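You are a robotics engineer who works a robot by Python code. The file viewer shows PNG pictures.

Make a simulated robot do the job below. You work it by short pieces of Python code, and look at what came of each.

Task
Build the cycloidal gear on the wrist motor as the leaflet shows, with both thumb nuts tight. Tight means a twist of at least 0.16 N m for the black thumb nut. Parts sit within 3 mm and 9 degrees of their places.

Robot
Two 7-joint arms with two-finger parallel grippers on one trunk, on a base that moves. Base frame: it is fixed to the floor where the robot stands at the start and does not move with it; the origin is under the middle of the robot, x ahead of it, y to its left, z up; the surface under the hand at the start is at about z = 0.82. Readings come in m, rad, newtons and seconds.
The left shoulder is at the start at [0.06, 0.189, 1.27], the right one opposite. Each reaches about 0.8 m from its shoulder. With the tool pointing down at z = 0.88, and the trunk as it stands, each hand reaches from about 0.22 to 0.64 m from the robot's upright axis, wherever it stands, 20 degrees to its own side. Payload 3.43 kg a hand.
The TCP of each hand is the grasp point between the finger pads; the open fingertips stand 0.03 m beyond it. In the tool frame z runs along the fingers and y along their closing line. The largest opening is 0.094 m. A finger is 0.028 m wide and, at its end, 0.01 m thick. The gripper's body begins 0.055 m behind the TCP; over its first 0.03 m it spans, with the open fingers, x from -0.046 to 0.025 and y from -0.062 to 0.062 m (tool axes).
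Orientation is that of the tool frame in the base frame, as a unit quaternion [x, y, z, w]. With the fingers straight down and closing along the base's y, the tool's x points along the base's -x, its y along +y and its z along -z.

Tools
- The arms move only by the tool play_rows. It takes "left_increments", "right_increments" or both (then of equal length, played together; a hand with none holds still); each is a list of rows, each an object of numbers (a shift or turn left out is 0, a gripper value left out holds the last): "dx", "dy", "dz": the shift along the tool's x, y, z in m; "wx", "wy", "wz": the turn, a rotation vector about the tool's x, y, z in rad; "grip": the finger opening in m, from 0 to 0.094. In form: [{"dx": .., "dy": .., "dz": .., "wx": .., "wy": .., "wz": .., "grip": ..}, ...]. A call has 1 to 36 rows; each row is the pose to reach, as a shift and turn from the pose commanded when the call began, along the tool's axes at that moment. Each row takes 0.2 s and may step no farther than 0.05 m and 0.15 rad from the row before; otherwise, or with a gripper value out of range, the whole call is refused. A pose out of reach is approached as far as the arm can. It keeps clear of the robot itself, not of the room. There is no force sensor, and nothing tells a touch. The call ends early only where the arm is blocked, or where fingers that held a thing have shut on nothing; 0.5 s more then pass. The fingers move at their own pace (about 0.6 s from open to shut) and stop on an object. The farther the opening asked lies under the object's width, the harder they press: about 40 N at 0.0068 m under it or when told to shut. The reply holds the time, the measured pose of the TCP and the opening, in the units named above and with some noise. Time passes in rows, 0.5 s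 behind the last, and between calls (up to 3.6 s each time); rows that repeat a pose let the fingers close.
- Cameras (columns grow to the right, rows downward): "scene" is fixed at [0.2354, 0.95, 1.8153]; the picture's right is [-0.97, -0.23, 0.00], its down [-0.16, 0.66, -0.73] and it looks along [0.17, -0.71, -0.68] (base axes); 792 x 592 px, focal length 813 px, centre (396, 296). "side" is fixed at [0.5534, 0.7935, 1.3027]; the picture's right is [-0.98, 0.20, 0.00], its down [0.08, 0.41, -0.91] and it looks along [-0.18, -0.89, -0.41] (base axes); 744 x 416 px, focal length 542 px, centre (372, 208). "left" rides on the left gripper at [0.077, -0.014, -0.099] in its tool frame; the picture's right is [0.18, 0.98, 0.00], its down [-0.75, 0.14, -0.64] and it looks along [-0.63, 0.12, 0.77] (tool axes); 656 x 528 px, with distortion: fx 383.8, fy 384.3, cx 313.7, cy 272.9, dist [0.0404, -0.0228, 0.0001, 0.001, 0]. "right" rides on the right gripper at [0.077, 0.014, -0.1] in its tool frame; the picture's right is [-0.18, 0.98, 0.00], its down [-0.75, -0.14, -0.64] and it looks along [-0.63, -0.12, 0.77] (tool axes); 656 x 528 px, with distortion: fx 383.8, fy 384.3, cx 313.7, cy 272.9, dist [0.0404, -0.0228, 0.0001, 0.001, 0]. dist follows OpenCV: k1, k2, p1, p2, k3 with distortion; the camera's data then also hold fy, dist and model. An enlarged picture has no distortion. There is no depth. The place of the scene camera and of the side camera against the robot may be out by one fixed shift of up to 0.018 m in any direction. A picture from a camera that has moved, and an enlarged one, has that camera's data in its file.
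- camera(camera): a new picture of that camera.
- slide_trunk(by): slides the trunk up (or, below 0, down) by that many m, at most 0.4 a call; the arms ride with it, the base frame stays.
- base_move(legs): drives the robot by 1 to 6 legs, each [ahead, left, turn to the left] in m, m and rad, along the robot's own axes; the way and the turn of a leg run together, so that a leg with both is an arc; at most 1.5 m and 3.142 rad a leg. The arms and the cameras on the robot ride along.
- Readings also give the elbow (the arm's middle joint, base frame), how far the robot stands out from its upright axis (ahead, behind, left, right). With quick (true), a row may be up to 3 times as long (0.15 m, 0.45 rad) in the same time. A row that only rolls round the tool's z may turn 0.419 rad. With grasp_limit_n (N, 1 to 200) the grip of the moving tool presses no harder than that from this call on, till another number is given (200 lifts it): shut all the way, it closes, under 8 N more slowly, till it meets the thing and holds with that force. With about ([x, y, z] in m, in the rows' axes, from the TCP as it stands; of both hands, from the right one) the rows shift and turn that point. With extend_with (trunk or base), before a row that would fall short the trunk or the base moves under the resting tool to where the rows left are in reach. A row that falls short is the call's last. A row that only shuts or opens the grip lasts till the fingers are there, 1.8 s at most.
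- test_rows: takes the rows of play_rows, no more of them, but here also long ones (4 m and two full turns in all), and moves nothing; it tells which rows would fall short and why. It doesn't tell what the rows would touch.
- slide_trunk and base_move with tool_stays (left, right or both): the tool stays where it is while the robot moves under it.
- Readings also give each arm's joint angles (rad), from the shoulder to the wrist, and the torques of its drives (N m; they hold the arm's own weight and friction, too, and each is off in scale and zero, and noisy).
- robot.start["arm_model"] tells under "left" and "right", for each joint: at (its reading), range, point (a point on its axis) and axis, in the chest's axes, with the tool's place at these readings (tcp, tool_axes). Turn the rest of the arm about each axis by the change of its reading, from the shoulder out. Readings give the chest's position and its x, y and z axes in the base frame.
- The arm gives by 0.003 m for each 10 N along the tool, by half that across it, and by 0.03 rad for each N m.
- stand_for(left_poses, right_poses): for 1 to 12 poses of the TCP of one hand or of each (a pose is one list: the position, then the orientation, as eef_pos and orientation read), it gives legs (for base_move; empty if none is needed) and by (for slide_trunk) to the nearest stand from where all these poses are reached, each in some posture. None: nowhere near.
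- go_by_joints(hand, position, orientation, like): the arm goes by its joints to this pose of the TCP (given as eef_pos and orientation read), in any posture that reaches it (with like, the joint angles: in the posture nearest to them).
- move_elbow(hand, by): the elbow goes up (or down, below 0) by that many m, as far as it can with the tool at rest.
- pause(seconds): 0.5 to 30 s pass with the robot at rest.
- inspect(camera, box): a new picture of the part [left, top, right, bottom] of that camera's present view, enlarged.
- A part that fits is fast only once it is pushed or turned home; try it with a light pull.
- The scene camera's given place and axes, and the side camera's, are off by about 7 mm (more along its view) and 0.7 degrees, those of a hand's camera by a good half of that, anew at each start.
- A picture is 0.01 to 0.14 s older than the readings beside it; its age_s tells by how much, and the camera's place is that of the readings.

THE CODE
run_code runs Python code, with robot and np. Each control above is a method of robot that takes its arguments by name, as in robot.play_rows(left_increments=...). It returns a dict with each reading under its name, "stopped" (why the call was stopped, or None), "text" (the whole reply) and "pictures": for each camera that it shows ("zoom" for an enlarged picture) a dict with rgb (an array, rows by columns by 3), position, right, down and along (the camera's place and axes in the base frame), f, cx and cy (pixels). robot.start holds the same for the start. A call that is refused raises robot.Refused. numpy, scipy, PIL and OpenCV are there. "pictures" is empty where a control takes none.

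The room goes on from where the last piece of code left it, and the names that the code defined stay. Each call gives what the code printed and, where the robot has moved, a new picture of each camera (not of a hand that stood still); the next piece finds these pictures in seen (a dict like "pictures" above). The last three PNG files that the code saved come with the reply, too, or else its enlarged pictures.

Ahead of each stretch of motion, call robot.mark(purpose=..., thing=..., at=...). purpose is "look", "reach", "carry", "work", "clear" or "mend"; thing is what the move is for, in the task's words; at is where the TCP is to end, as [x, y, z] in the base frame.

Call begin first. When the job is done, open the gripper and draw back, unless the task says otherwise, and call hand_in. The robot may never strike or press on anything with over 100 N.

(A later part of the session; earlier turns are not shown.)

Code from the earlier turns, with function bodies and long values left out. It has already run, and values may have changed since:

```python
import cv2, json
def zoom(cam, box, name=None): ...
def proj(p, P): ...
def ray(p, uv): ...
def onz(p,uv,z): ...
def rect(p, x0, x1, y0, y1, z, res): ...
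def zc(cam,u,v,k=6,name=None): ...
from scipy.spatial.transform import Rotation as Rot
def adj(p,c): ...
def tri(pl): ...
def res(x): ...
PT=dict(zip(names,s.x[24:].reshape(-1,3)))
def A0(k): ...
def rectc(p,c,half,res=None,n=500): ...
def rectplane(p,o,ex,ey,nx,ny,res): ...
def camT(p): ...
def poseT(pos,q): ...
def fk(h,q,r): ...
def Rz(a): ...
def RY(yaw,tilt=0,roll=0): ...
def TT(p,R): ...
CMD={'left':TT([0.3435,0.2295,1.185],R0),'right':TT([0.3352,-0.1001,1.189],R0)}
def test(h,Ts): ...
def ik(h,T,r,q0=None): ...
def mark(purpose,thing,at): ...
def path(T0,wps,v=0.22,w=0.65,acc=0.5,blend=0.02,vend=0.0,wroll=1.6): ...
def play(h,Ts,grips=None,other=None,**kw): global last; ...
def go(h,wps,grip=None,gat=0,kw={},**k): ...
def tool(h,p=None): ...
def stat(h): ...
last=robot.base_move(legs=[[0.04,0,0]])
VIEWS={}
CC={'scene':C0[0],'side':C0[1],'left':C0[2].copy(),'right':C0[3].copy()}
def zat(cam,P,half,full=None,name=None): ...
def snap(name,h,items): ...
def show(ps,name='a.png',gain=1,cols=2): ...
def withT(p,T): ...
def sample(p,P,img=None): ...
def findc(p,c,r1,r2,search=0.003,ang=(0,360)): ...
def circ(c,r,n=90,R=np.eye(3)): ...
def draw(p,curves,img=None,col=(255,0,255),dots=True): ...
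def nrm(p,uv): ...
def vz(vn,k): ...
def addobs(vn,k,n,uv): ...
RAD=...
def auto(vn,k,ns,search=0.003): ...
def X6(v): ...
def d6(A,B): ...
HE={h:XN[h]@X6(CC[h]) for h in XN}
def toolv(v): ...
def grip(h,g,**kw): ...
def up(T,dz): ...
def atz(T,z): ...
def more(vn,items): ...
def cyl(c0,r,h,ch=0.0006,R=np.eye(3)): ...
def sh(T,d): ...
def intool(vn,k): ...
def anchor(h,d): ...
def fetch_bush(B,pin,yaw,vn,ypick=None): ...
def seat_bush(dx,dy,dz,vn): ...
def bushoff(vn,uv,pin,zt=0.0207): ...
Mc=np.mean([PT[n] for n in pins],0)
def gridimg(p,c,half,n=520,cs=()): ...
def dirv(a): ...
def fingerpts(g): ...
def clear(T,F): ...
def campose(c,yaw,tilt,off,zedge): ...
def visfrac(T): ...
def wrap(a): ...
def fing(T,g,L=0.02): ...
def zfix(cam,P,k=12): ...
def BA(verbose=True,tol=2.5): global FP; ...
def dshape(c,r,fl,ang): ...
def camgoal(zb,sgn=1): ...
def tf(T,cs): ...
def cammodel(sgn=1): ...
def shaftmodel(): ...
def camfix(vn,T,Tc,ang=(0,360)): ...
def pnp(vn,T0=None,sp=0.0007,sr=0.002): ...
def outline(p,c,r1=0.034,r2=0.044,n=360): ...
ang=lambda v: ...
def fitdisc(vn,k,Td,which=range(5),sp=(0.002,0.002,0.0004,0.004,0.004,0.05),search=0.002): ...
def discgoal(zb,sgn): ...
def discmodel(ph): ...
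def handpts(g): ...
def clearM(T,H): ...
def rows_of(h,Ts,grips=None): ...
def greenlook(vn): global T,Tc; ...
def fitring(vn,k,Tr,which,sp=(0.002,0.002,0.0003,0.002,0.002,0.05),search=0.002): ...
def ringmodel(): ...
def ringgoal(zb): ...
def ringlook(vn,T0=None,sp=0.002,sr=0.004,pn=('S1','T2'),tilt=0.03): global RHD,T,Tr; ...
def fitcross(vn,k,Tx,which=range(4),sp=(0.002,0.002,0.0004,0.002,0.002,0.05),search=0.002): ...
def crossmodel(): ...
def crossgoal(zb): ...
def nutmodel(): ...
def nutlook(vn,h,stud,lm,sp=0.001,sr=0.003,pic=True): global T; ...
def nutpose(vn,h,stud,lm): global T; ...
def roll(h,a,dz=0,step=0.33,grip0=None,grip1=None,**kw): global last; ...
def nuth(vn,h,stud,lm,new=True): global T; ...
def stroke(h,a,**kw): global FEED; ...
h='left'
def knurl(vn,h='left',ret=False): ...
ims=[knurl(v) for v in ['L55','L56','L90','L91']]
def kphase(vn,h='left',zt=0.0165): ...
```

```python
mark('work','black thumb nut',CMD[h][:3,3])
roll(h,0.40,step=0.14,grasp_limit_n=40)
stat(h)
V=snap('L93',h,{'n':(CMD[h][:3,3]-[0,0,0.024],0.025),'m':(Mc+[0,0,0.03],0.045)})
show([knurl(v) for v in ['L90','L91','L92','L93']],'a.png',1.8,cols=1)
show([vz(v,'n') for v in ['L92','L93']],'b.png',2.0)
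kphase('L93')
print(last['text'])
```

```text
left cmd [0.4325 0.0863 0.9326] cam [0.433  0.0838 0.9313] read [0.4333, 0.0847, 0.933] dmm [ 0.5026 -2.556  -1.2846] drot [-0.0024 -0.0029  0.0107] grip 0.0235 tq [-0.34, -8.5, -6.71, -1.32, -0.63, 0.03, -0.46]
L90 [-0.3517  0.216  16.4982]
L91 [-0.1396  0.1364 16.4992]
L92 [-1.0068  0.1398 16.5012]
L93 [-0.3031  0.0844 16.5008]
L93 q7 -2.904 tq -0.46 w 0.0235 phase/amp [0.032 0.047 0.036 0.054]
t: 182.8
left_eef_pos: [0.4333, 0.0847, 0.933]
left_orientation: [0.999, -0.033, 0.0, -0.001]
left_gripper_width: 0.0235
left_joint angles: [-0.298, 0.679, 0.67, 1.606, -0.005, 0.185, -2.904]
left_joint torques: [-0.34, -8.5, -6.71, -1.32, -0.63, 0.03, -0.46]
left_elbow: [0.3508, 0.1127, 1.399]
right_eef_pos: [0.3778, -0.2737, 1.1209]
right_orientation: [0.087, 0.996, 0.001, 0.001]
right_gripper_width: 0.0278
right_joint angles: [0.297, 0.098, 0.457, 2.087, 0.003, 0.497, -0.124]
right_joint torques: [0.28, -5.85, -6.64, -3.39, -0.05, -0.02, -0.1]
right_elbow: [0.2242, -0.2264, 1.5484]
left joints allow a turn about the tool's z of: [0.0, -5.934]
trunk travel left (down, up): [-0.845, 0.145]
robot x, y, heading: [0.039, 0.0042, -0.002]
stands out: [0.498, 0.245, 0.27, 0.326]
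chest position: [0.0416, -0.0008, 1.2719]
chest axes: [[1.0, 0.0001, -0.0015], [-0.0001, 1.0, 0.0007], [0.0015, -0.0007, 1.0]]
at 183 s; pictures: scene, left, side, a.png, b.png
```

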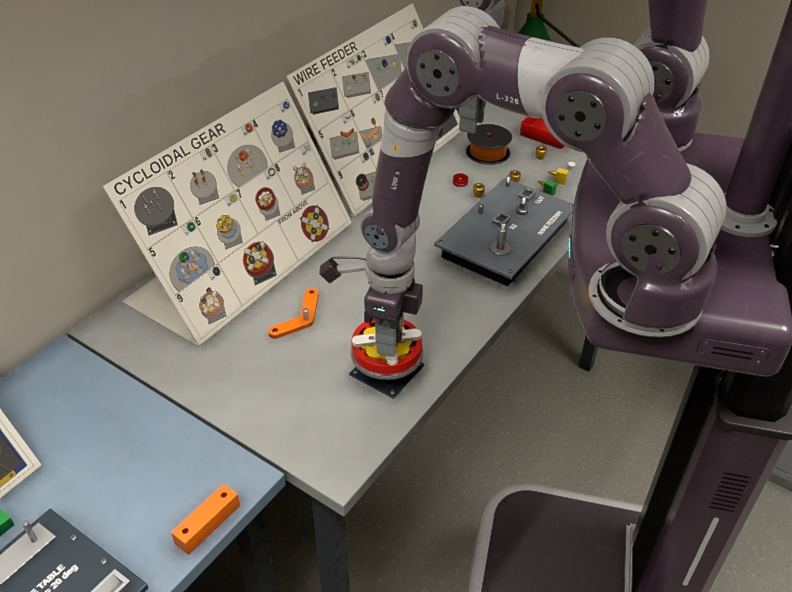

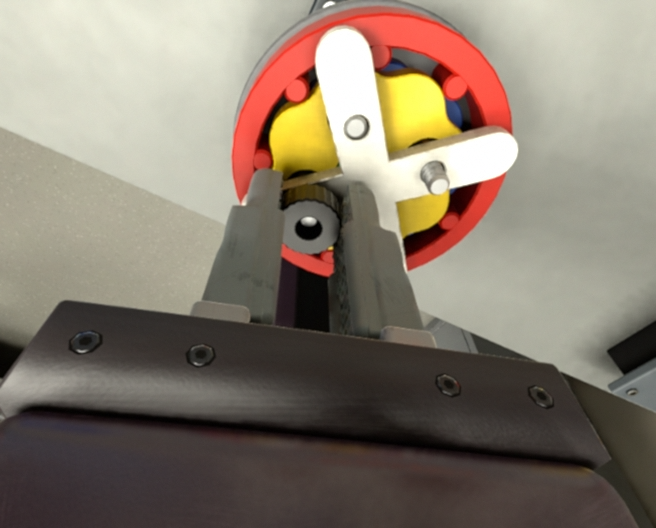

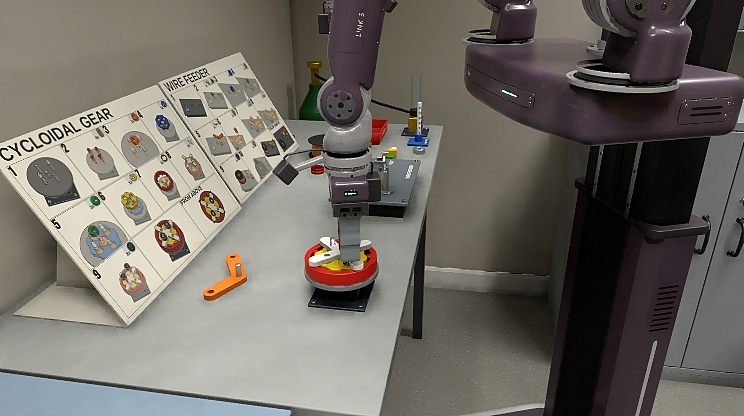

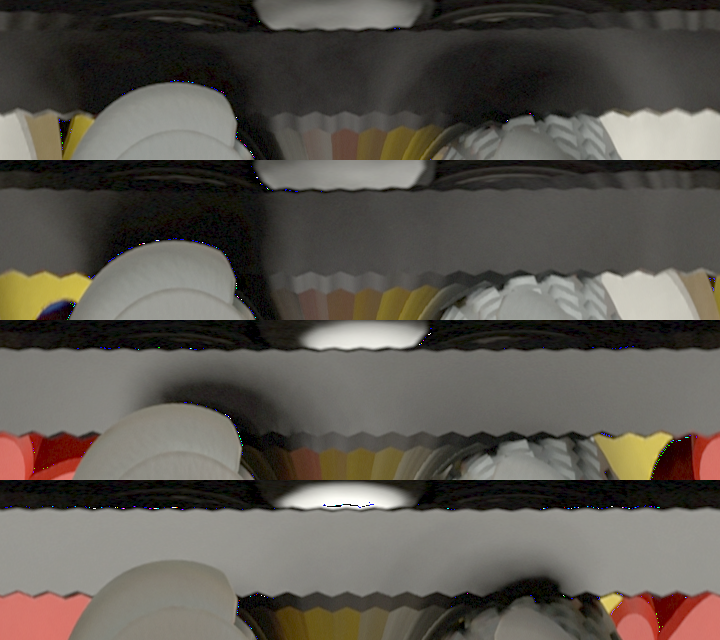

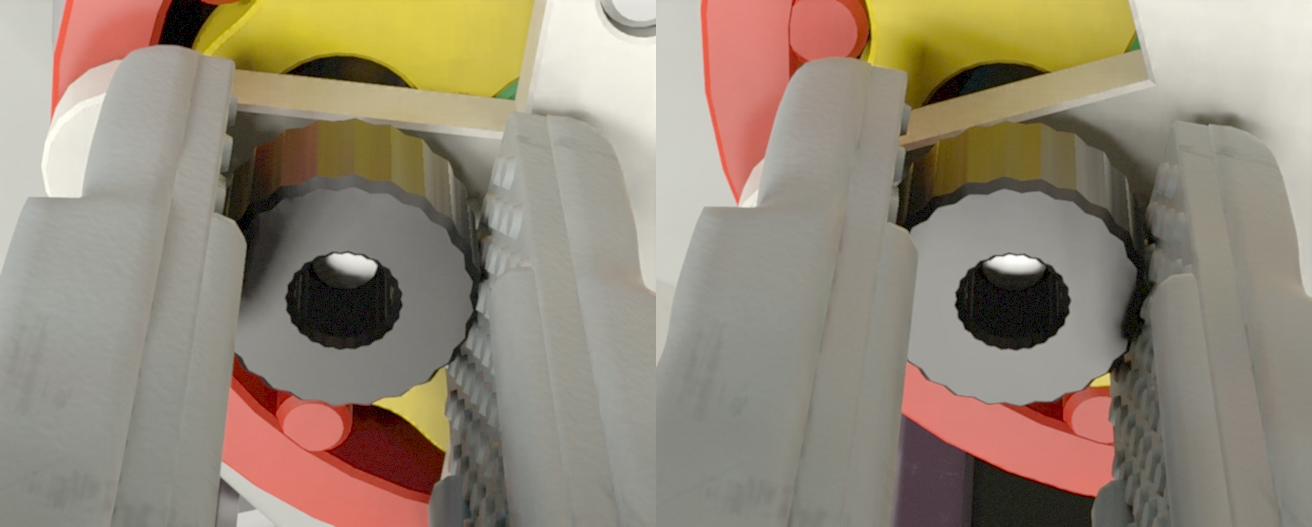

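```python
h='left'
pk=[0.44,0.31,1.12]
mark('clear','black thumb nut',pk)
T0=CMD[h].copy();T1=T0.copy();T1[2,3]=0.995
Ts=path(T0,[T1,TT(pk,RY(-90))],v=0.22,w=0.7,blend=0.025)
print(len(Ts));print(test(h,[T0,T0]+Ts))
```

```text
17
every row is in reach
at 183 s; pictures: scene, side
```

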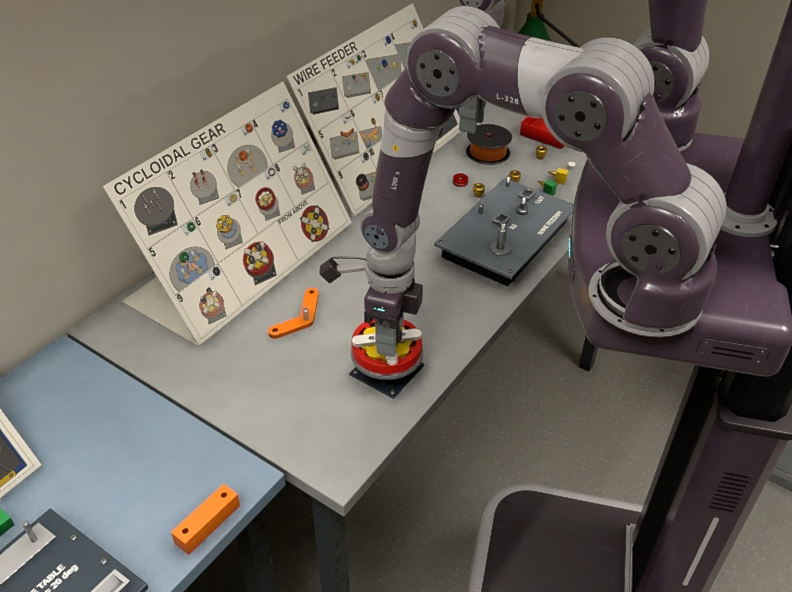

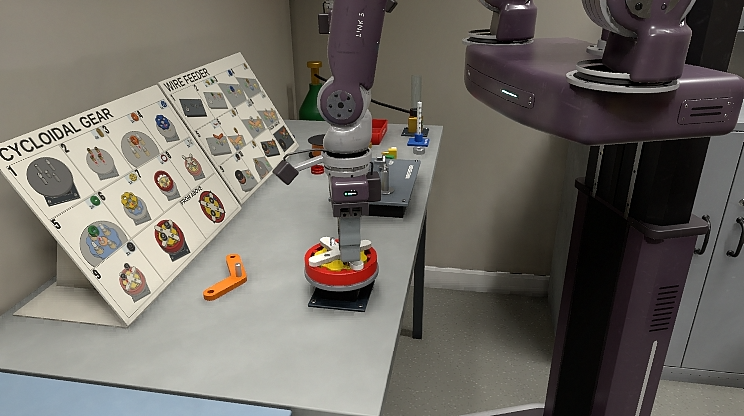

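```python
g=[0.034]+[0.034 if T[2,3]<0.99 else 0.07 for T in Ts]
play(h,[T0]+Ts,g);stat(h)
print(last['text'])
q=Rot.from_matrix(RY(-21.6)).as_quat()
n2=PT['nut2']
print(robot.stand_for(right_poses=[list(map(float,np.r_[n2+[0,0,0.019],q])),list(map(float,np.r_[n2+[0,0,0.12],q]))])['text'])
show([zfix('side',Mc+[0,0,0.03],8),zfix('scene',Mc+[0,0,0.03],10)],'a.png',1.3)
show([VIEWS['R19']['full']],'b.png',1.3)
```

```text
left cmd [0.44 0.31 1.12] cam [0.4411 0.3094 1.1195] read [0.4407, 0.3091, 1.1201] dmm [ 1.1281 -0.6129 -0.4797] drot [-0.0003 -0.0008 -0.0051] grip 0.0702 tq [-0.13, -7.17, -7.5, -2.92, 0.03, -0.06, 0.03]
t: 187.5
left_eef_pos: [0.4407, 0.3091, 1.1201]
left_orientation: [0.709, 0.705, 0.0, 0.0]
left_gripper_width: 0.0702
left_joint angles: [0.34, 0.257, 0.464, 1.785, 0.0, 0.634, -1.916]
left_joint torques: [-0.13, -7.17, -7.5, -2.92, 0.03, -0.06, 0.03]
left_elbow: [0.2624, 0.2434, 1.5248]
right_eef_pos: [0.3779, -0.2732, 1.1214]
right_orientation: [0.088, 0.996, 0.0, 0.001]
right_gripper_width: 0.0278
right_joint angles: [0.297, 0.099, 0.457, 2.086, 0.003, 0.497, -0.124]
right_joint torques: [0.32, -6.04, -6.77, -3.23, 0.02, -0.03, -0.08]
right_elbow: [0.2225, -0.2265, 1.5443]
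left joints allow a turn about the tool's z of: [1.047, -4.887]
trunk travel left (down, up): [-0.845, 0.145]
robot x, y, heading: [0.039, 0.0042, -0.002]
stands out: [0.452, 0.245, 0.414, 0.325]
chest position: [0.042, 0.0014, 1.2718]
chest axes: [[1.0, 0.0, -0.0013], [0.0, 1.0, -0.0001], [0.0013, 0.0001, 1.0]]
legs: [[0.15, -0.3, 0.0]]
by: -0.1
at 188 s; pictures: scene, left, side, a.png, b.png
```

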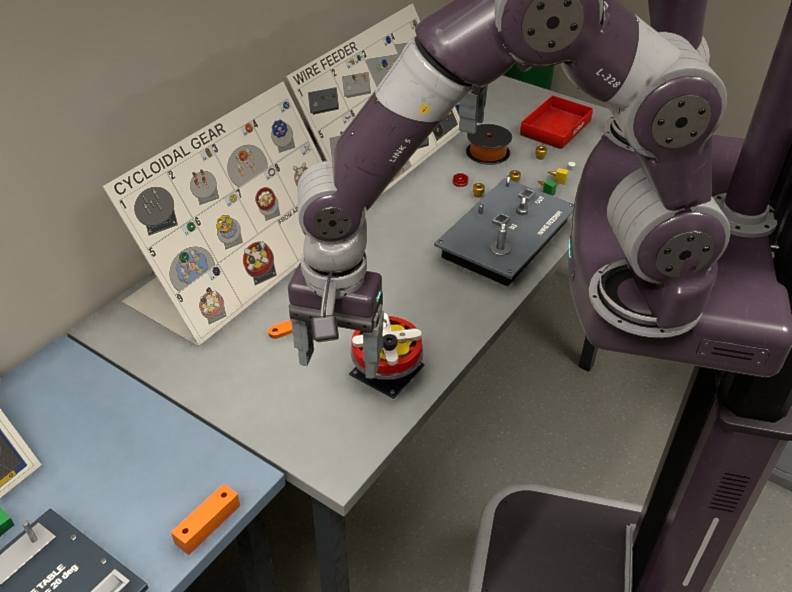

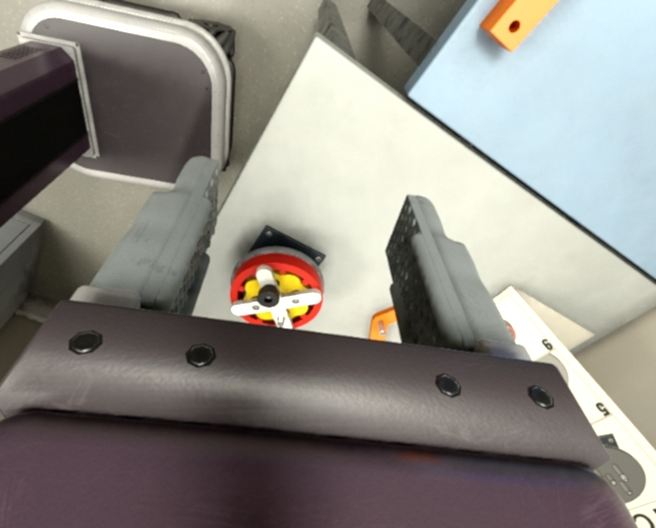

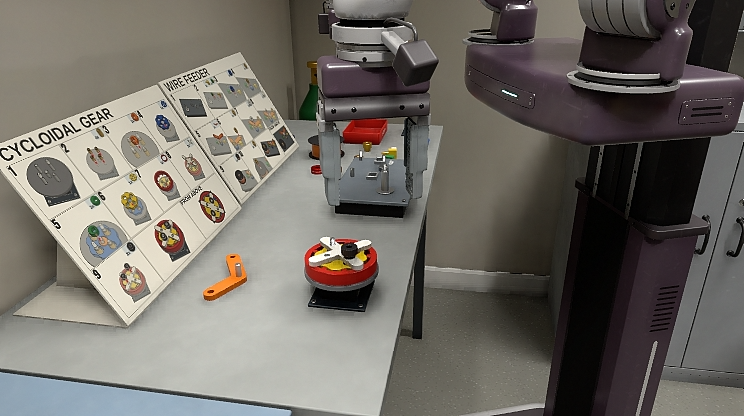

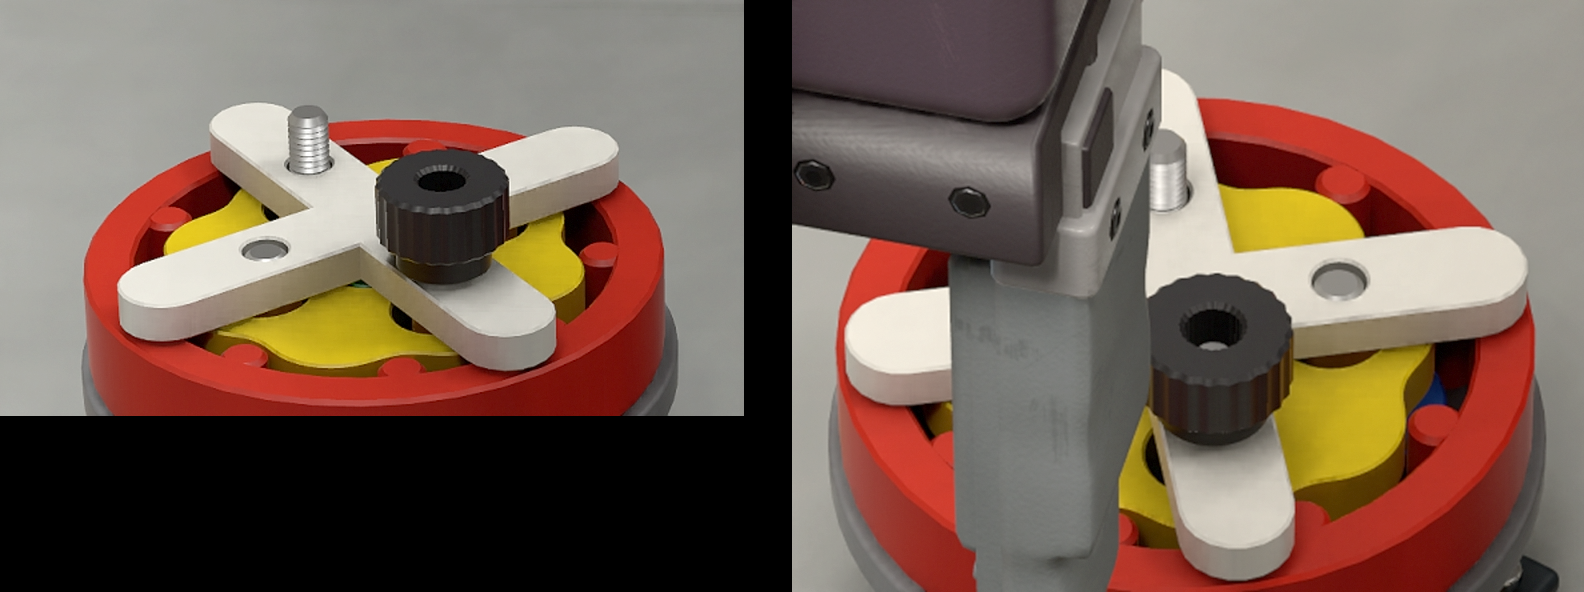

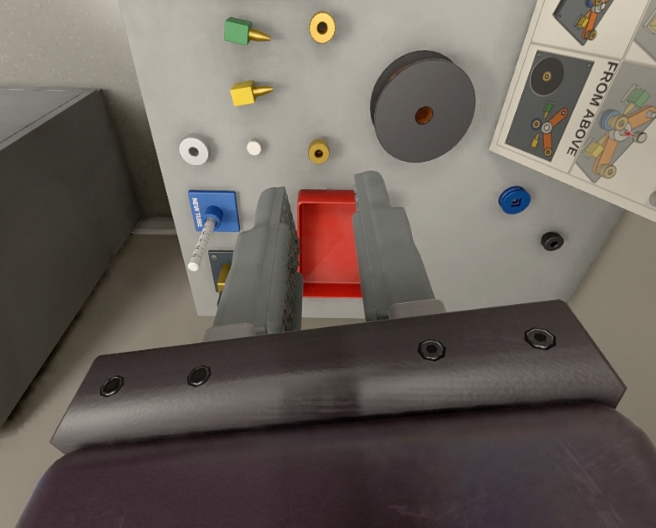

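```python
p=seen['left']
for z in [0.15,0.2,0.25,0.3]:
    print(z,[np.round(onz(p,np.array(uv,float),z),3)[:2] for uv in [(78,43),(98,157),(230,100),(130,8),(140,183)]])
p=VIEWS['R19']['full']
print('cab floor',onz(p,np.array([135,232.]),0),onz(p,np.array([133,215.]),0))
for z in [0.8,0.9,1.0,1.1]:print(z,onz(p,np.array([102,89.]),z))
h='right'
nn=np.array([0.930,-0.368]);tt=np.array([0.368,0.930])
for b in [(0.0,-0.38),(0.0,-0.40),(0.02,-0.38),(0.03,-0.36),(0.0,-0.35),(0.0,-0.32)]:
    d=np.r_[b,0];out=[]
    Ts=[TT(n2-d+[0,0,z],RY(-21.6)) for z in [0.2,0.12,0.06,0.019]]
    for T in Ts:
        q,e=ik(h,T,last,last['right_joint angles']);out.append(round(e,2))
    print(b,out,np.round(q,2),test(h,Ts))
```

```text
0.15 [array([-0.097,  0.11 ]), array([-0.101, -0.178]), array([0.265, 0.048]), array([0.034, 0.205]), array([ 0.008, -0.24 ])]
0.2 [array([-0.072,  0.123]), array([-0.076, -0.152]), array([0.273, 0.064]), array([0.052, 0.213]), array([ 0.028, -0.211])]
0.25 [array([-0.048,  0.136]), array([-0.051, -0.125]), array([0.28 , 0.079]), array([0.071, 0.222]), array([ 0.047, -0.181])]
0.3 [array([-0.023,  0.149]), array([-0.027, -0.099]), array([0.288, 0.095]), array([0.089, 0.23 ]), array([ 0.067, -0.152])]
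cab floor [-0.6176 -1.0217  0.    ] [-0.5766 -0.9557  0.    ]
0.8 [ 0.0661 -0.5084  0.8   ]
0.9 [ 0.1225 -0.502   0.9   ]
1.0 [ 0.1789 -0.4956  1.    ]
1.1 [ 0.2354 -0.4892  1.1   ]
(0.0, -0.38) [np.float64(0.0), np.float64(0.0), np.float64(0.0), np.float64(0.0)] [ 0.63  1.5   0.06  0.9   0.    0.68 -0.25] every row is in reach
(0.0, -0.4) [np.float64(0.0), np.float64(0.0), np.float64(0.0), np.float64(0.0)] [ 0.6   1.45  0.09  0.98  0.    0.62 -0.22] every row is in reach
(0.02, -0.38) [np.float64(0.0), np.float64(0.0), np.float64(0.0), np.float64(0.0)] [ 0.65  1.43  0.1   1.01  0.    0.6  -0.28] every row is in reach
(0.03, -0.36) [np.float64(0.0), np.float64(0.0), np.float64(0.0), np.float64(0.0)] [ 0.7   1.45  0.09  0.97  0.    0.62 -0.32] every row is in reach
(0.0, -0.35) [np.float64(0.0), np.float64(0.0), np.float64(0.0), np.float64(0.0)] [ 0.67  1.6   0.    0.75  0.    0.79 -0.3 ] every row is in reach
(0.0, -0.32) [np.float64(2.58), np.float64(0.0), np.float64(0.0), np.float64(0.36)] [ 0.72  1.83 -0.21  0.56  0.    0.96 -0.34] right hand would fall short: row 1 (row 1: joint 6 at its end (1 is at the shoulder); short by 0.006 m and 0.0 rad; another posture of the arm reaches the last pose; with extend_with the robot looks for a place from which the rows are in reach)
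at 188 s; pictures: scene, side
```

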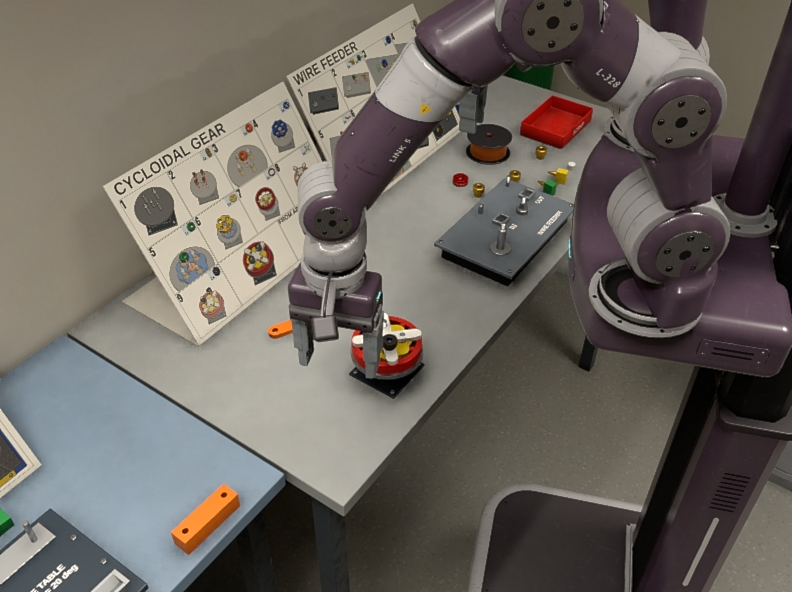

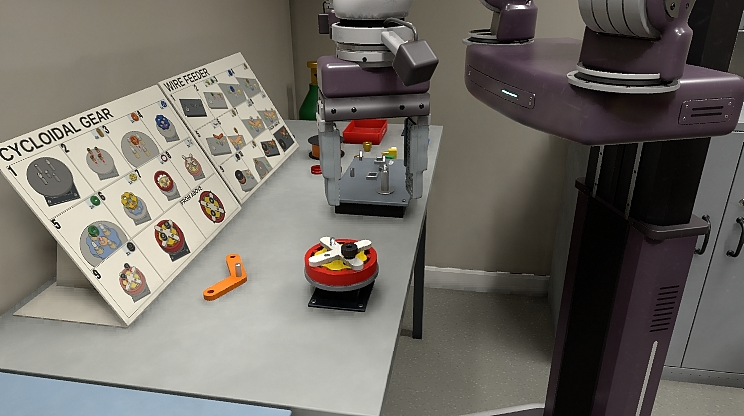

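```python
print('leg',onz(adj(seen['side'],CC['side']),np.array([417,337.]),0))
mark('reach','second black thumb nut',n2+[0,0,0.019])
B0=last['robot x, y, heading'] if 'robot x, y, heading' in last else None
pre={k:v for k,v in last.items() if k!='pictures'};CMD0={k:v.copy() for k,v in CMD.items()}
last=robot.base_move(legs=[[0.03,-0.38,0.0]]);print(last['text'])
```

```text
leg [ 0.0482 -0.8259  0.    ]
t: 190.1
left_eef_pos: [0.4696, -0.0688, 1.1179]
left_orientation: [0.707, 0.708, 0.001, 0.001]
left_gripper_width: 0.0702
left_joint angles: [0.342, 0.257, 0.464, 1.787, 0.0, 0.632, -1.918]
left_joint torques: [-0.52, -6.94, -7.41, -2.9, 0.08, -0.04, 0.02]
left_elbow: [0.2873, -0.1353, 1.5226]
right_eef_pos: [0.4102, -0.6516, 1.1223]
right_orientation: [0.084, 0.997, -0.001, 0.002]
right_gripper_width: 0.0278
right_joint angles: [0.297, 0.099, 0.457, 2.086, 0.003, 0.497, -0.126]
right_joint torques: [0.75, -5.5, -6.64, -3.74, -0.08, -0.03, -0.05]
right_elbow: [0.2575, -0.6085, 1.5475]
trunk travel left (down, up): [-0.845, 0.145]
robot x, y, heading: [0.0705, -0.3832, 0.01]
stands out: [0.451, 0.246, 0.416, 0.322]
chest position: [0.0728, -0.3794, 1.2726]
chest axes: [[1.0, 0.0069, -0.001], [-0.0069, 1.0, -0.0022], [0.001, 0.0022, 1.0]]
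at 190 s; pictures: scene, right, left, side
```

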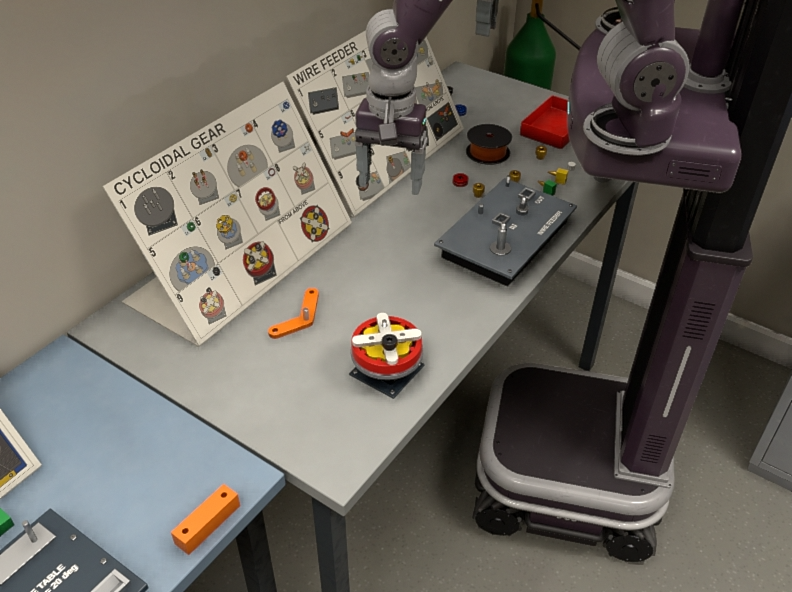

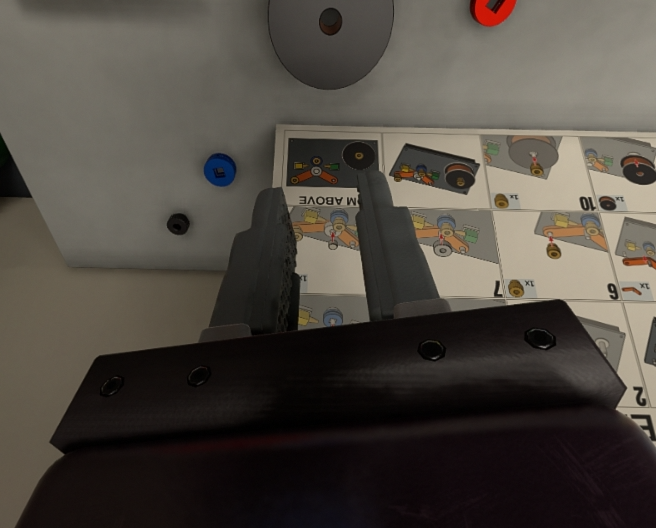

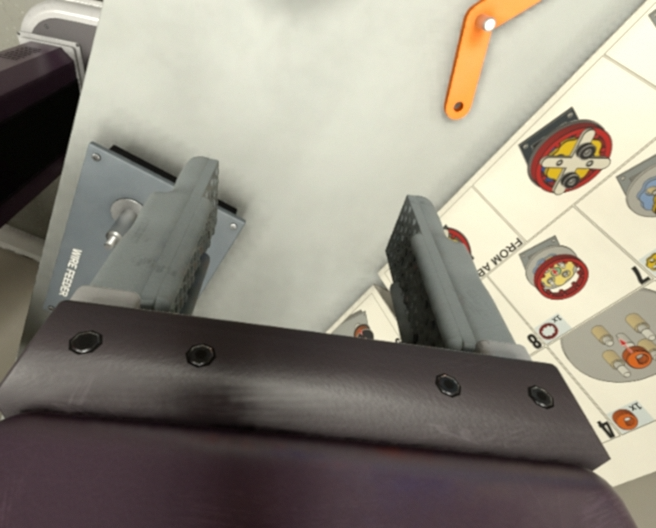

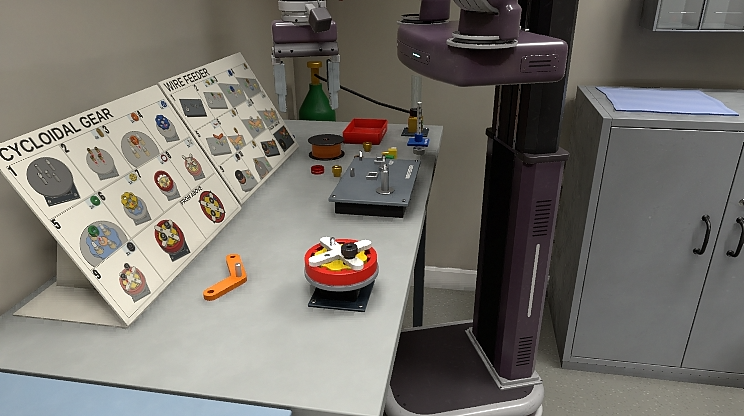

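```python
def chestT(r): 
    ax=np.array(r['chest axes']);return TT(np.array(r['chest position'])*[1,1,0],Rz(np.degrees(np.arctan2(ax[0][1],ax[0][0]))))
D=chestT(last)@np.linalg.inv(chestT(pre));print(D)
for hh in['left','right']:
    print(hh,np.round(d6(poseT(last[hh+'_eef_pos'],last[hh+'_orientation']),D@CMD0[hh])*1000,1),np.round(d6(tool(hh),D@CMD0[hh])*1000,1),np.round(d6(poseT(pre[hh+'_eef_pos'],pre[hh+'_orientation']),CMD0[hh])*1000,1))
    CMD[hh]=D@CMD0[hh]
h='right'
V=snap('R30',h,{'n':(n2,0.03)});V['T']=tool(h,V['full'])@HE[h]
im=auto('R30','n',['nut2'],0.012)
p=vz('R30','full')
for nm,uv in [('corner',(68,265)),('back',(222,271)),('far',(0,134)),('leaf0',(277,126)),('leaf1',(650,133))]:
    P=onz(p,np.array(uv,float),0.8193);print(nm,P,P[:2]@nn,P[:2]@tt)
print(n2[:2]@nn,n2[:2]@tt)
show([im,zoom('right',[0,150,300,390])],'a.png',1.8)
```

```text
[[ 1.     -0.0069  0.      0.0308]
 [ 0.0069  1.      0.     -0.3811]
 [ 0.      0.      1.      0.    ]
 [ 0.      0.      0.      1.    ]]
left [ 0.9 -0.7 -2.1  0.  -2.8 -5.5] [ 1.3 -0.4 -0.7 -1.5 -1.4 -4.6] [ 0.7 -0.9  0.1 -0.  -0.  -5.7]
right [-2.5 -3.1  2.3 -2.3 -3.8 -0.5] [-2.1 -2.6  1.1 -0.2 -4.7 -1.4] [-2.1 -3.2  1.4 -0.2 -2.  -1.7]
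R30 nut2 [-0.3962 -1.418 ]
corner [ 0.5275 -1.0566  0.8193] 0.8794308688003412 -0.7884885382105128
back [ 0.6085 -0.8658  0.8193] 0.8845120163500777 -0.5812468449848028
far [ 0.3611 -0.9931  0.8193] 0.7012372774853592 -0.7906779950329198
leaf0 [ 0.4531 -0.7139  0.8193] 0.6840859736194739 -0.49713768775071576
leaf1 [ 0.5964 -0.3511  0.8193] 0.6838987770791801 -0.10703782235664958
0.8011592044233087 -0.6194953762554102
at 190 s; pictures: a.png
```

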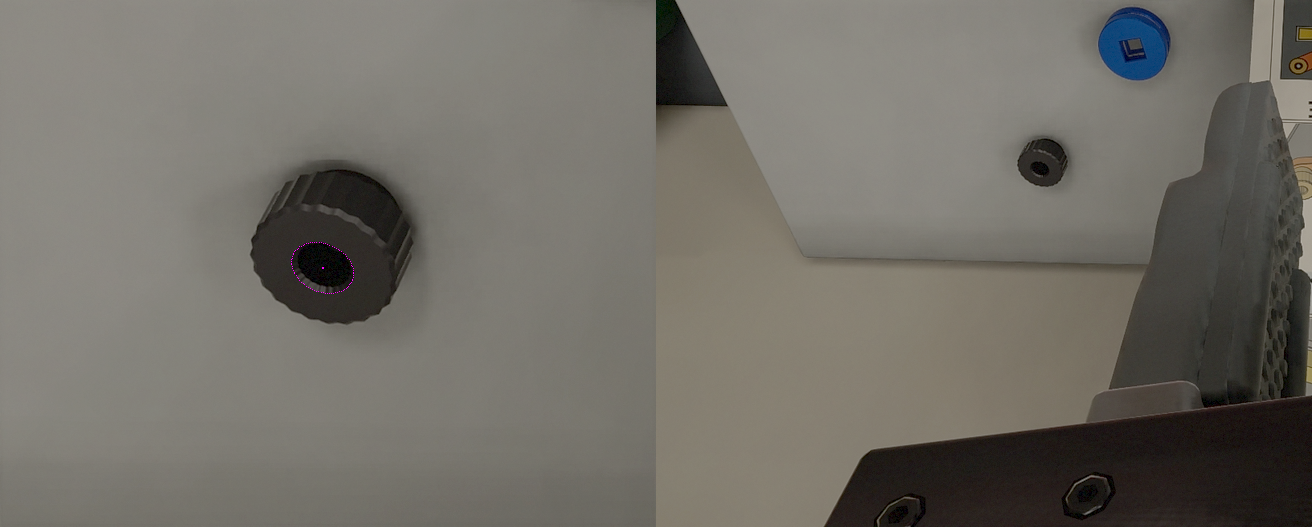

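```python
anchor('right',[-0.002,-0.003,0.001,0,0,0])
PT['nut2']=n2=n2+[-0.0004,-0.0014,0]
via=np.r_[0.775*nn-0.621*tt,1.01]
Th=TT(n2+[0,0,0.047],RY(-21.6))
mark('reach','second black thumb nut',n2+[0,0,0.019])
Ts=path(CMD[h],[TT(via,RY(-21.6)),Th],blend=0.06)
r=test(h,Ts);print(len(Ts),r)
if r.startswith('every'):
    play(h,Ts,[0.04]*len(Ts));stat(h)
    V=snap('R31',h,{'n':(n2,0.025)});V['T']=CMD[h]@HE[h]
    im=auto('R31','n',['nut2'],0.008)
    c=findc(vz('R31','n'),n2,*RAD['n'],search=0.008)
    show([im,draw(vz('R31','n'),tf(TT(c,np.eye(3)),nutmodel()))],'a.png',1.8);print(last['text'])
```

```text
12 every row is in reach
right cmd [ 0.5165 -0.8721  0.8846] cam [ 0.5175 -0.8737  0.8845] read [0.5183, -0.873, 0.8848] dmm [ 0.9458 -1.5771 -0.0781] drot [ 0.0049 -0.0009  0.0051] grip 0.0403 tq [0.28, -12.34, -8.5, -3.6, 0.01, 0.06, -0.11]
R31 nut2 [-1.0051 -0.2897]
t: 193.6
left_eef_pos: [0.4691, -0.0715, 1.1203]
left_orientation: [0.707, 0.708, 0.001, 0.0]
left_gripper_width: 0.0702
left_joint angles: [0.342, 0.255, 0.464, 1.789, 0.002, 0.63, -1.92]
left_joint torques: [0.08, -7.1, -7.2, -3.01, 0.05, -0.04, 0.02]
left_elbow: [0.2907, -0.1334, 1.5237]
right_eef_pos: [0.5183, -0.873, 0.8848]
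right_orientation: [0.185, 0.983, 0.002, 0.001]
right_gripper_width: 0.0403
right_joint angles: [0.674, 1.229, 0.304, 1.023, 0.007, 0.586, -0.302]
right_joint torques: [0.28, -12.34, -8.5, -3.6, 0.01, 0.06, -0.11]
right_elbow: [0.3776, -0.7627, 1.296]
right joints allow a turn about the tool's z of: [3.142, -2.618]
trunk travel left (down, up): [-0.845, 0.145]
robot x, y, heading: [0.0705, -0.3832, 0.01]
stands out: [0.498, 0.246, 0.413, 0.548]
chest position: [0.073, -0.3842, 1.272]
chest axes: [[1.0, 0.0068, -0.0018], [-0.0068, 1.0, 0.0006], [0.0018, -0.0006, 1.0]]
at 194 s; pictures: scene, right, left, side, a.png
```

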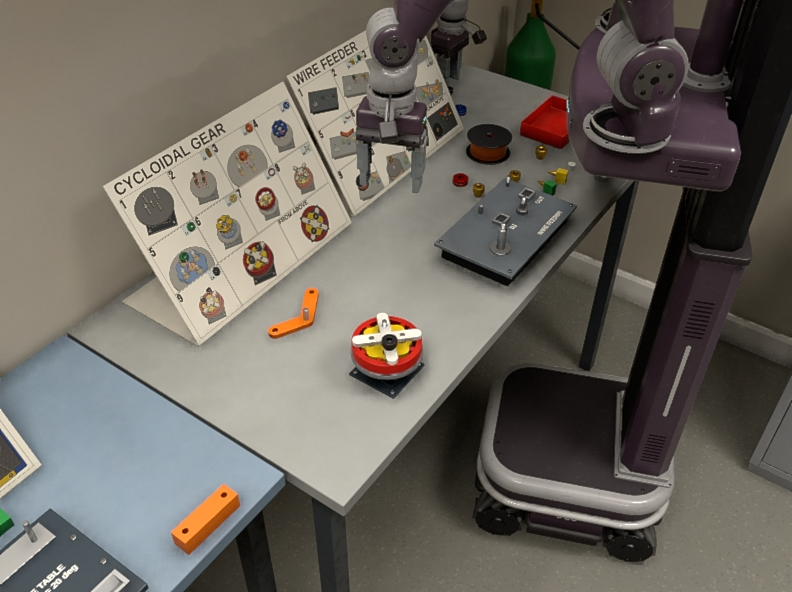

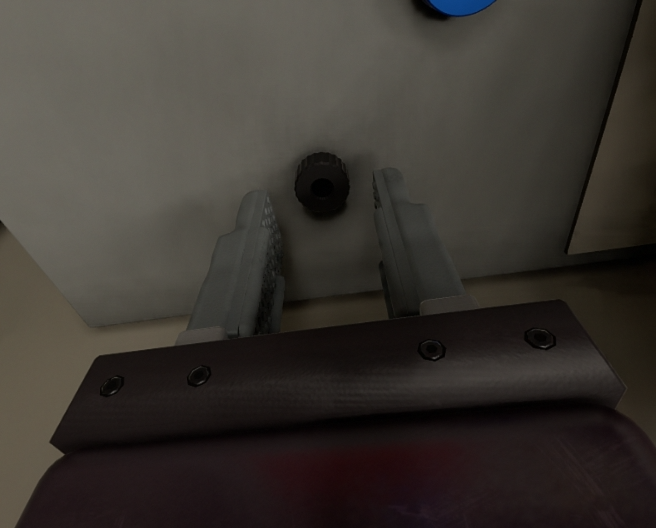

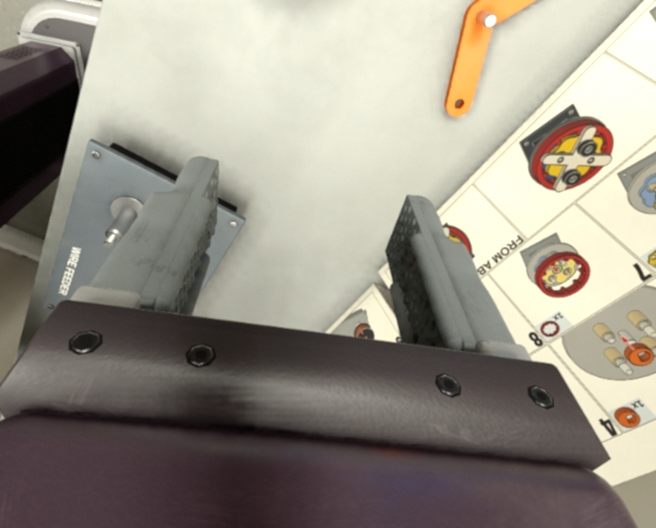

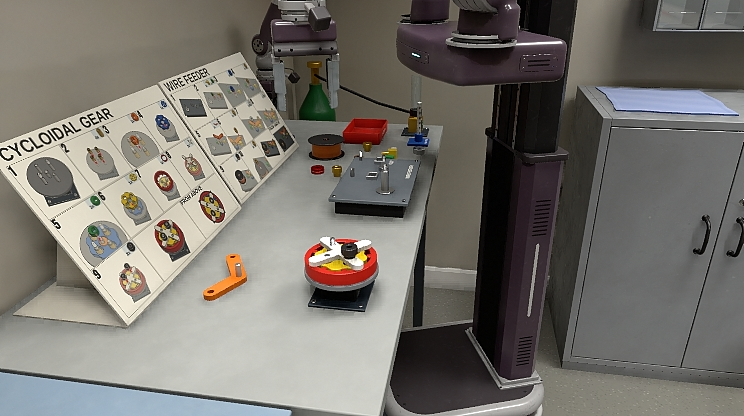

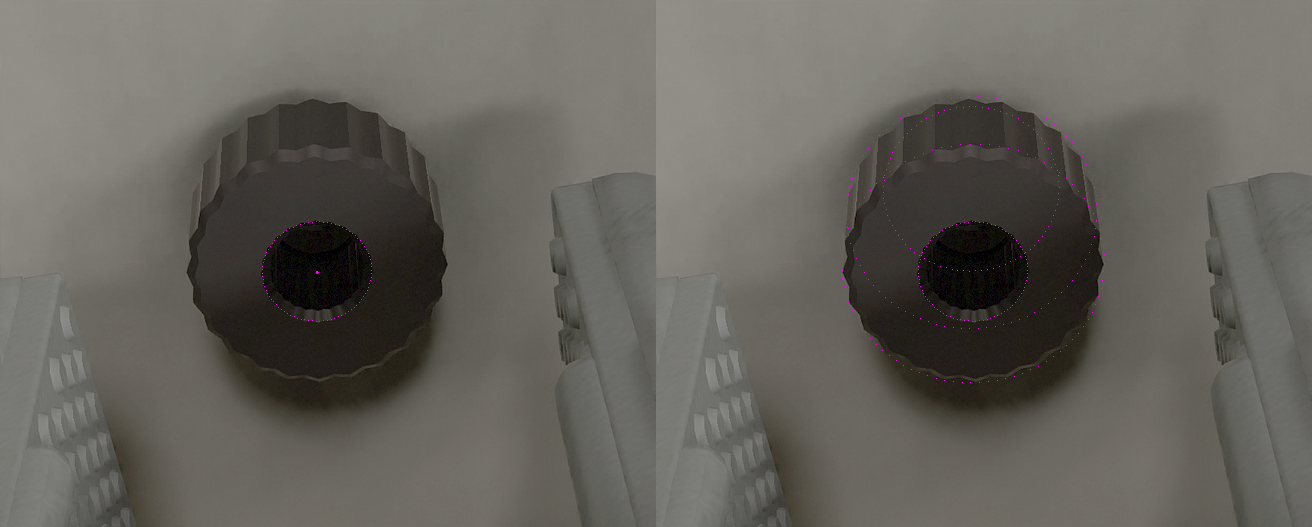

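```python
PT['nut2']=n2=c.copy()
go(h,[TT(n2+[0,0,0.019],RY(-21.6))],v=0.08);stat(h)
V=snap('R32',h,{'n':(n2,0.025)});V['T']=CMD[h]@HE[h]
c=findc(vz('R32','n'),n2,*RAD['n'],search=0.005);off=(c-CMD[h][:3,3])@CMD[h][:3,:3];print('in tool',off*1000)
ims=[draw(vz('R32','n'),tf(TT(c,np.eye(3)),nutmodel()))]
if abs(off[0])<0.0009 and abs(off[1])<0.002:
    grip(h,0.0,grasp_limit_n=15);stat(h)
    V=snap('R33',h,{'n':(n2,0.025)});V['T']=CMD[h]@HE[h]
    c=findc(vz('R33','n'),n2,*RAD['n'],search=0.005);off=(c-CMD[h][:3,3])@CMD[h][:3,:3];print('in tool',off*1000)
    ims+=[draw(vz('R33','n'),tf(TT(c,np.eye(3)),nutmodel()))]
show(ims,'a.png',1.8)
```

```text
right cmd [ 0.5155 -0.8724  0.8566] cam [ 0.5176 -0.8735  0.8553] read [0.5183, -0.8741, 0.8568] dmm [ 2.0584 -1.1498 -1.3211] drot [ 0.0054 -0.0021  0.0048] grip 0.0403 tq [0.21, -12.77, -8.23, -3.19, 0.02, -0.05, -0.09]
in tool [ 0.7469 -0.2889 19.    ]
right cmd [ 0.5155 -0.8724  0.8566] cam [ 0.5161 -0.8741  0.8571] read [0.5184, -0.8738, 0.8565] dmm [ 0.5718 -1.7278  0.4514] drot [ 0.0002 -0.0074 -0.0004] grip 0.0236 tq [-0.14, -12.13, -8.46, -3.64, -0.01, -0.04, -0.1]
in tool [ 0.331   0.1229 19.    ]
at 198 s; pictures: scene, right, side, a.png
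```

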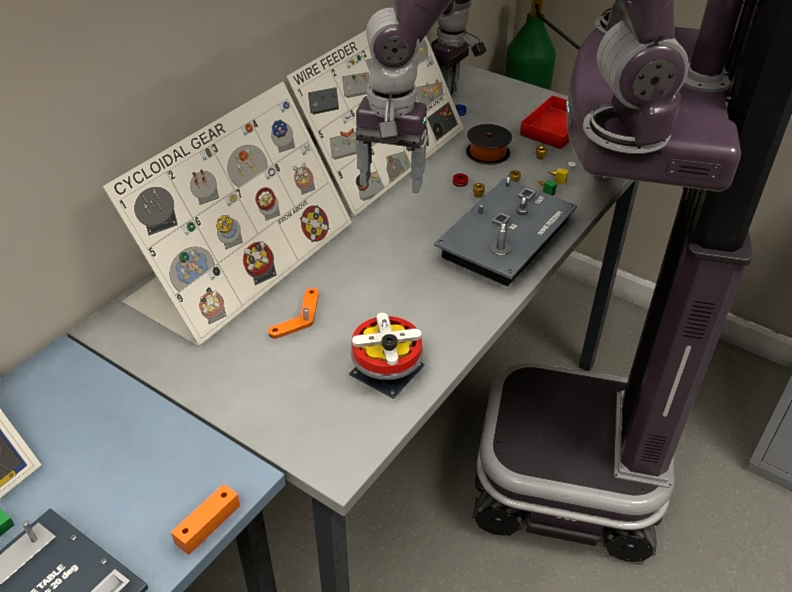

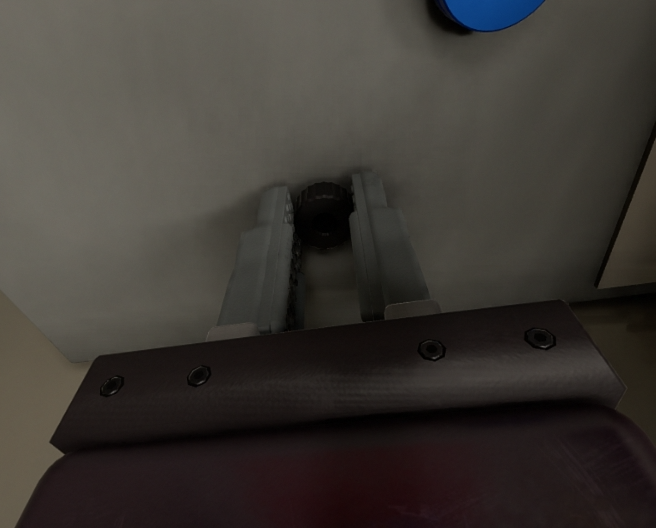

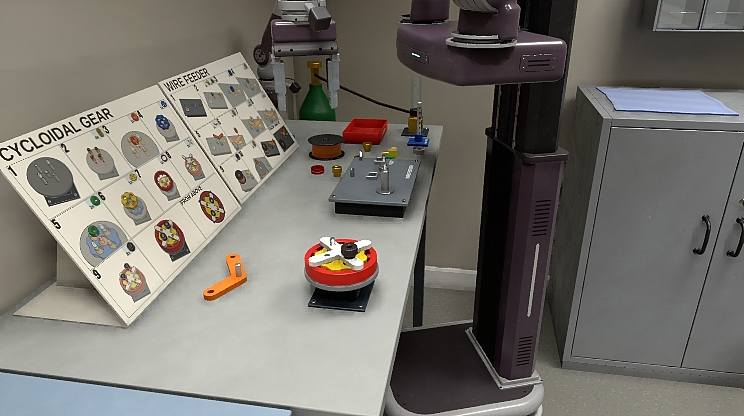

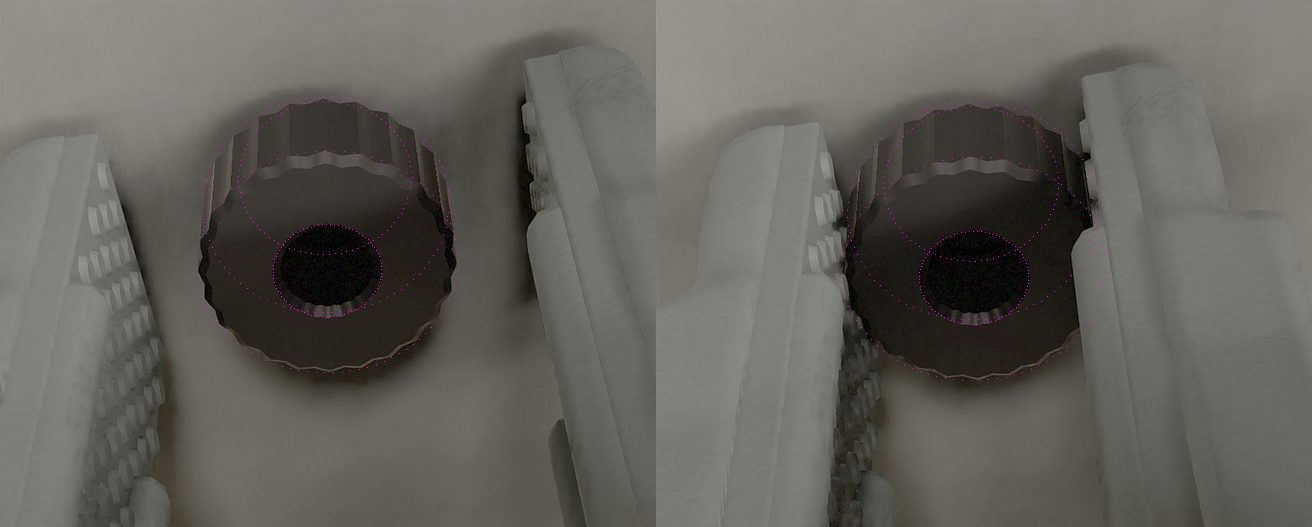

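```python
NHD=np.array([0.00033,0.00012,0.019])
mark('carry','second black thumb nut',PT['T2']+[0,0,0.03])
W=lambda n,t,z:np.r_[n*nn+t*tt,z]
end=PT['T2']*[1,1,0]+[0.03,-0.385,1.02]
wps=[TT(CMD[h][:3,3]+[0,0,0.05],RY(-21.6)),TT(W(0.63,-0.60,1.02),RY(40)),TT((W(0.63,-0.60,1.02)+end)/2,RY(118)),TT(end,RY(196))]
Ts=path(CMD[h],wps,v=0.22,w=0.72,blend=0.08)
r=test(h,Ts);print(len(Ts),r)
for T in Ts[::2]:print(np.round([T[:2,3]@nn,T[:2,3]@tt,T[2,3],np.degrees(np.arctan2(-T[1,0],-T[0,0]))],3))
if r.startswith('every') and len(Ts)<=36:
    play(h,Ts);stat(h);print(last['text'])
```

```text
31 every row is in reach
[  0.8    -0.622   0.868 -21.6  ]
[  0.783  -0.619   0.918 -15.266]
[ 0.738 -0.614  0.948  0.848]
[ 0.694 -0.608  0.978 16.962]
[ 0.652 -0.6    1.005 33.077]
[ 0.628 -0.572  1.019 49.191]
[ 0.621 -0.526  1.02  65.305]
[ 0.616 -0.479  1.02  81.419]
[ 0.61  -0.431  1.02  97.534]
[  0.604  -0.384   1.02  113.648]
[  0.598  -0.337   1.02  129.762]
[  0.593  -0.289   1.02  145.877]
[  0.587  -0.242   1.02  161.991]
[  0.581  -0.195   1.02  178.105]
[   0.577   -0.156    1.02  -168.724]
[   0.575   -0.142    1.02  -164.   ]
right cmd [ 0.4822 -0.3436  1.02  ] cam [ 0.4836 -0.3467  1.0211] read [0.4842, -0.3442, 1.0217] dmm [ 1.34   -3.0377  1.1355] drot [-0.0025 -0.0006 -0.0003] grip 0.0236 tq [0.42, -10.42, -8.46, -3.15, 0.0, -0.11, -0.06]
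t: 204.4
left_eef_pos: [0.4692, -0.0701, 1.1199]
left_orientation: [0.707, 0.708, 0.001, 0.0]
left_gripper_width: 0.0702
left_joint angles: [0.342, 0.255, 0.464, 1.789, 0.002, 0.632, -1.918]
left_joint torques: [0.12, -7.05, -7.4, -3.1, 0.0, -0.06, 0.01]
left_elbow: [0.2907, -0.1334, 1.5237]
right_eef_pos: [0.4842, -0.3442, 1.0217]
right_orientation: [0.99, 0.139, 0.0, 0.0]
right_gripper_width: 0.0236
right_joint angles: [-0.569, 0.632, 0.454, 1.531, -0.002, 0.524, -2.845]
right_joint torques: [0.42, -10.42, -8.46, -3.15, 0.0, -0.11, -0.06]
right_elbow: [0.3437, -0.4364, 1.444]
right joints allow a turn about the tool's z of: [5.76, -0.175]
trunk travel left (down, up): [-0.845, 0.145]
robot x, y, heading: [0.0705, -0.3832, 0.01]
stands out: [0.516, 0.246, 0.415, 0.278]
chest position: [0.0735, -0.3814, 1.272]
chest axes: [[1.0, 0.0069, -0.0017], [-0.0069, 1.0, -0.001], [0.0017, 0.001, 1.0]]
at 204 s; pictures: scene, right, side
```

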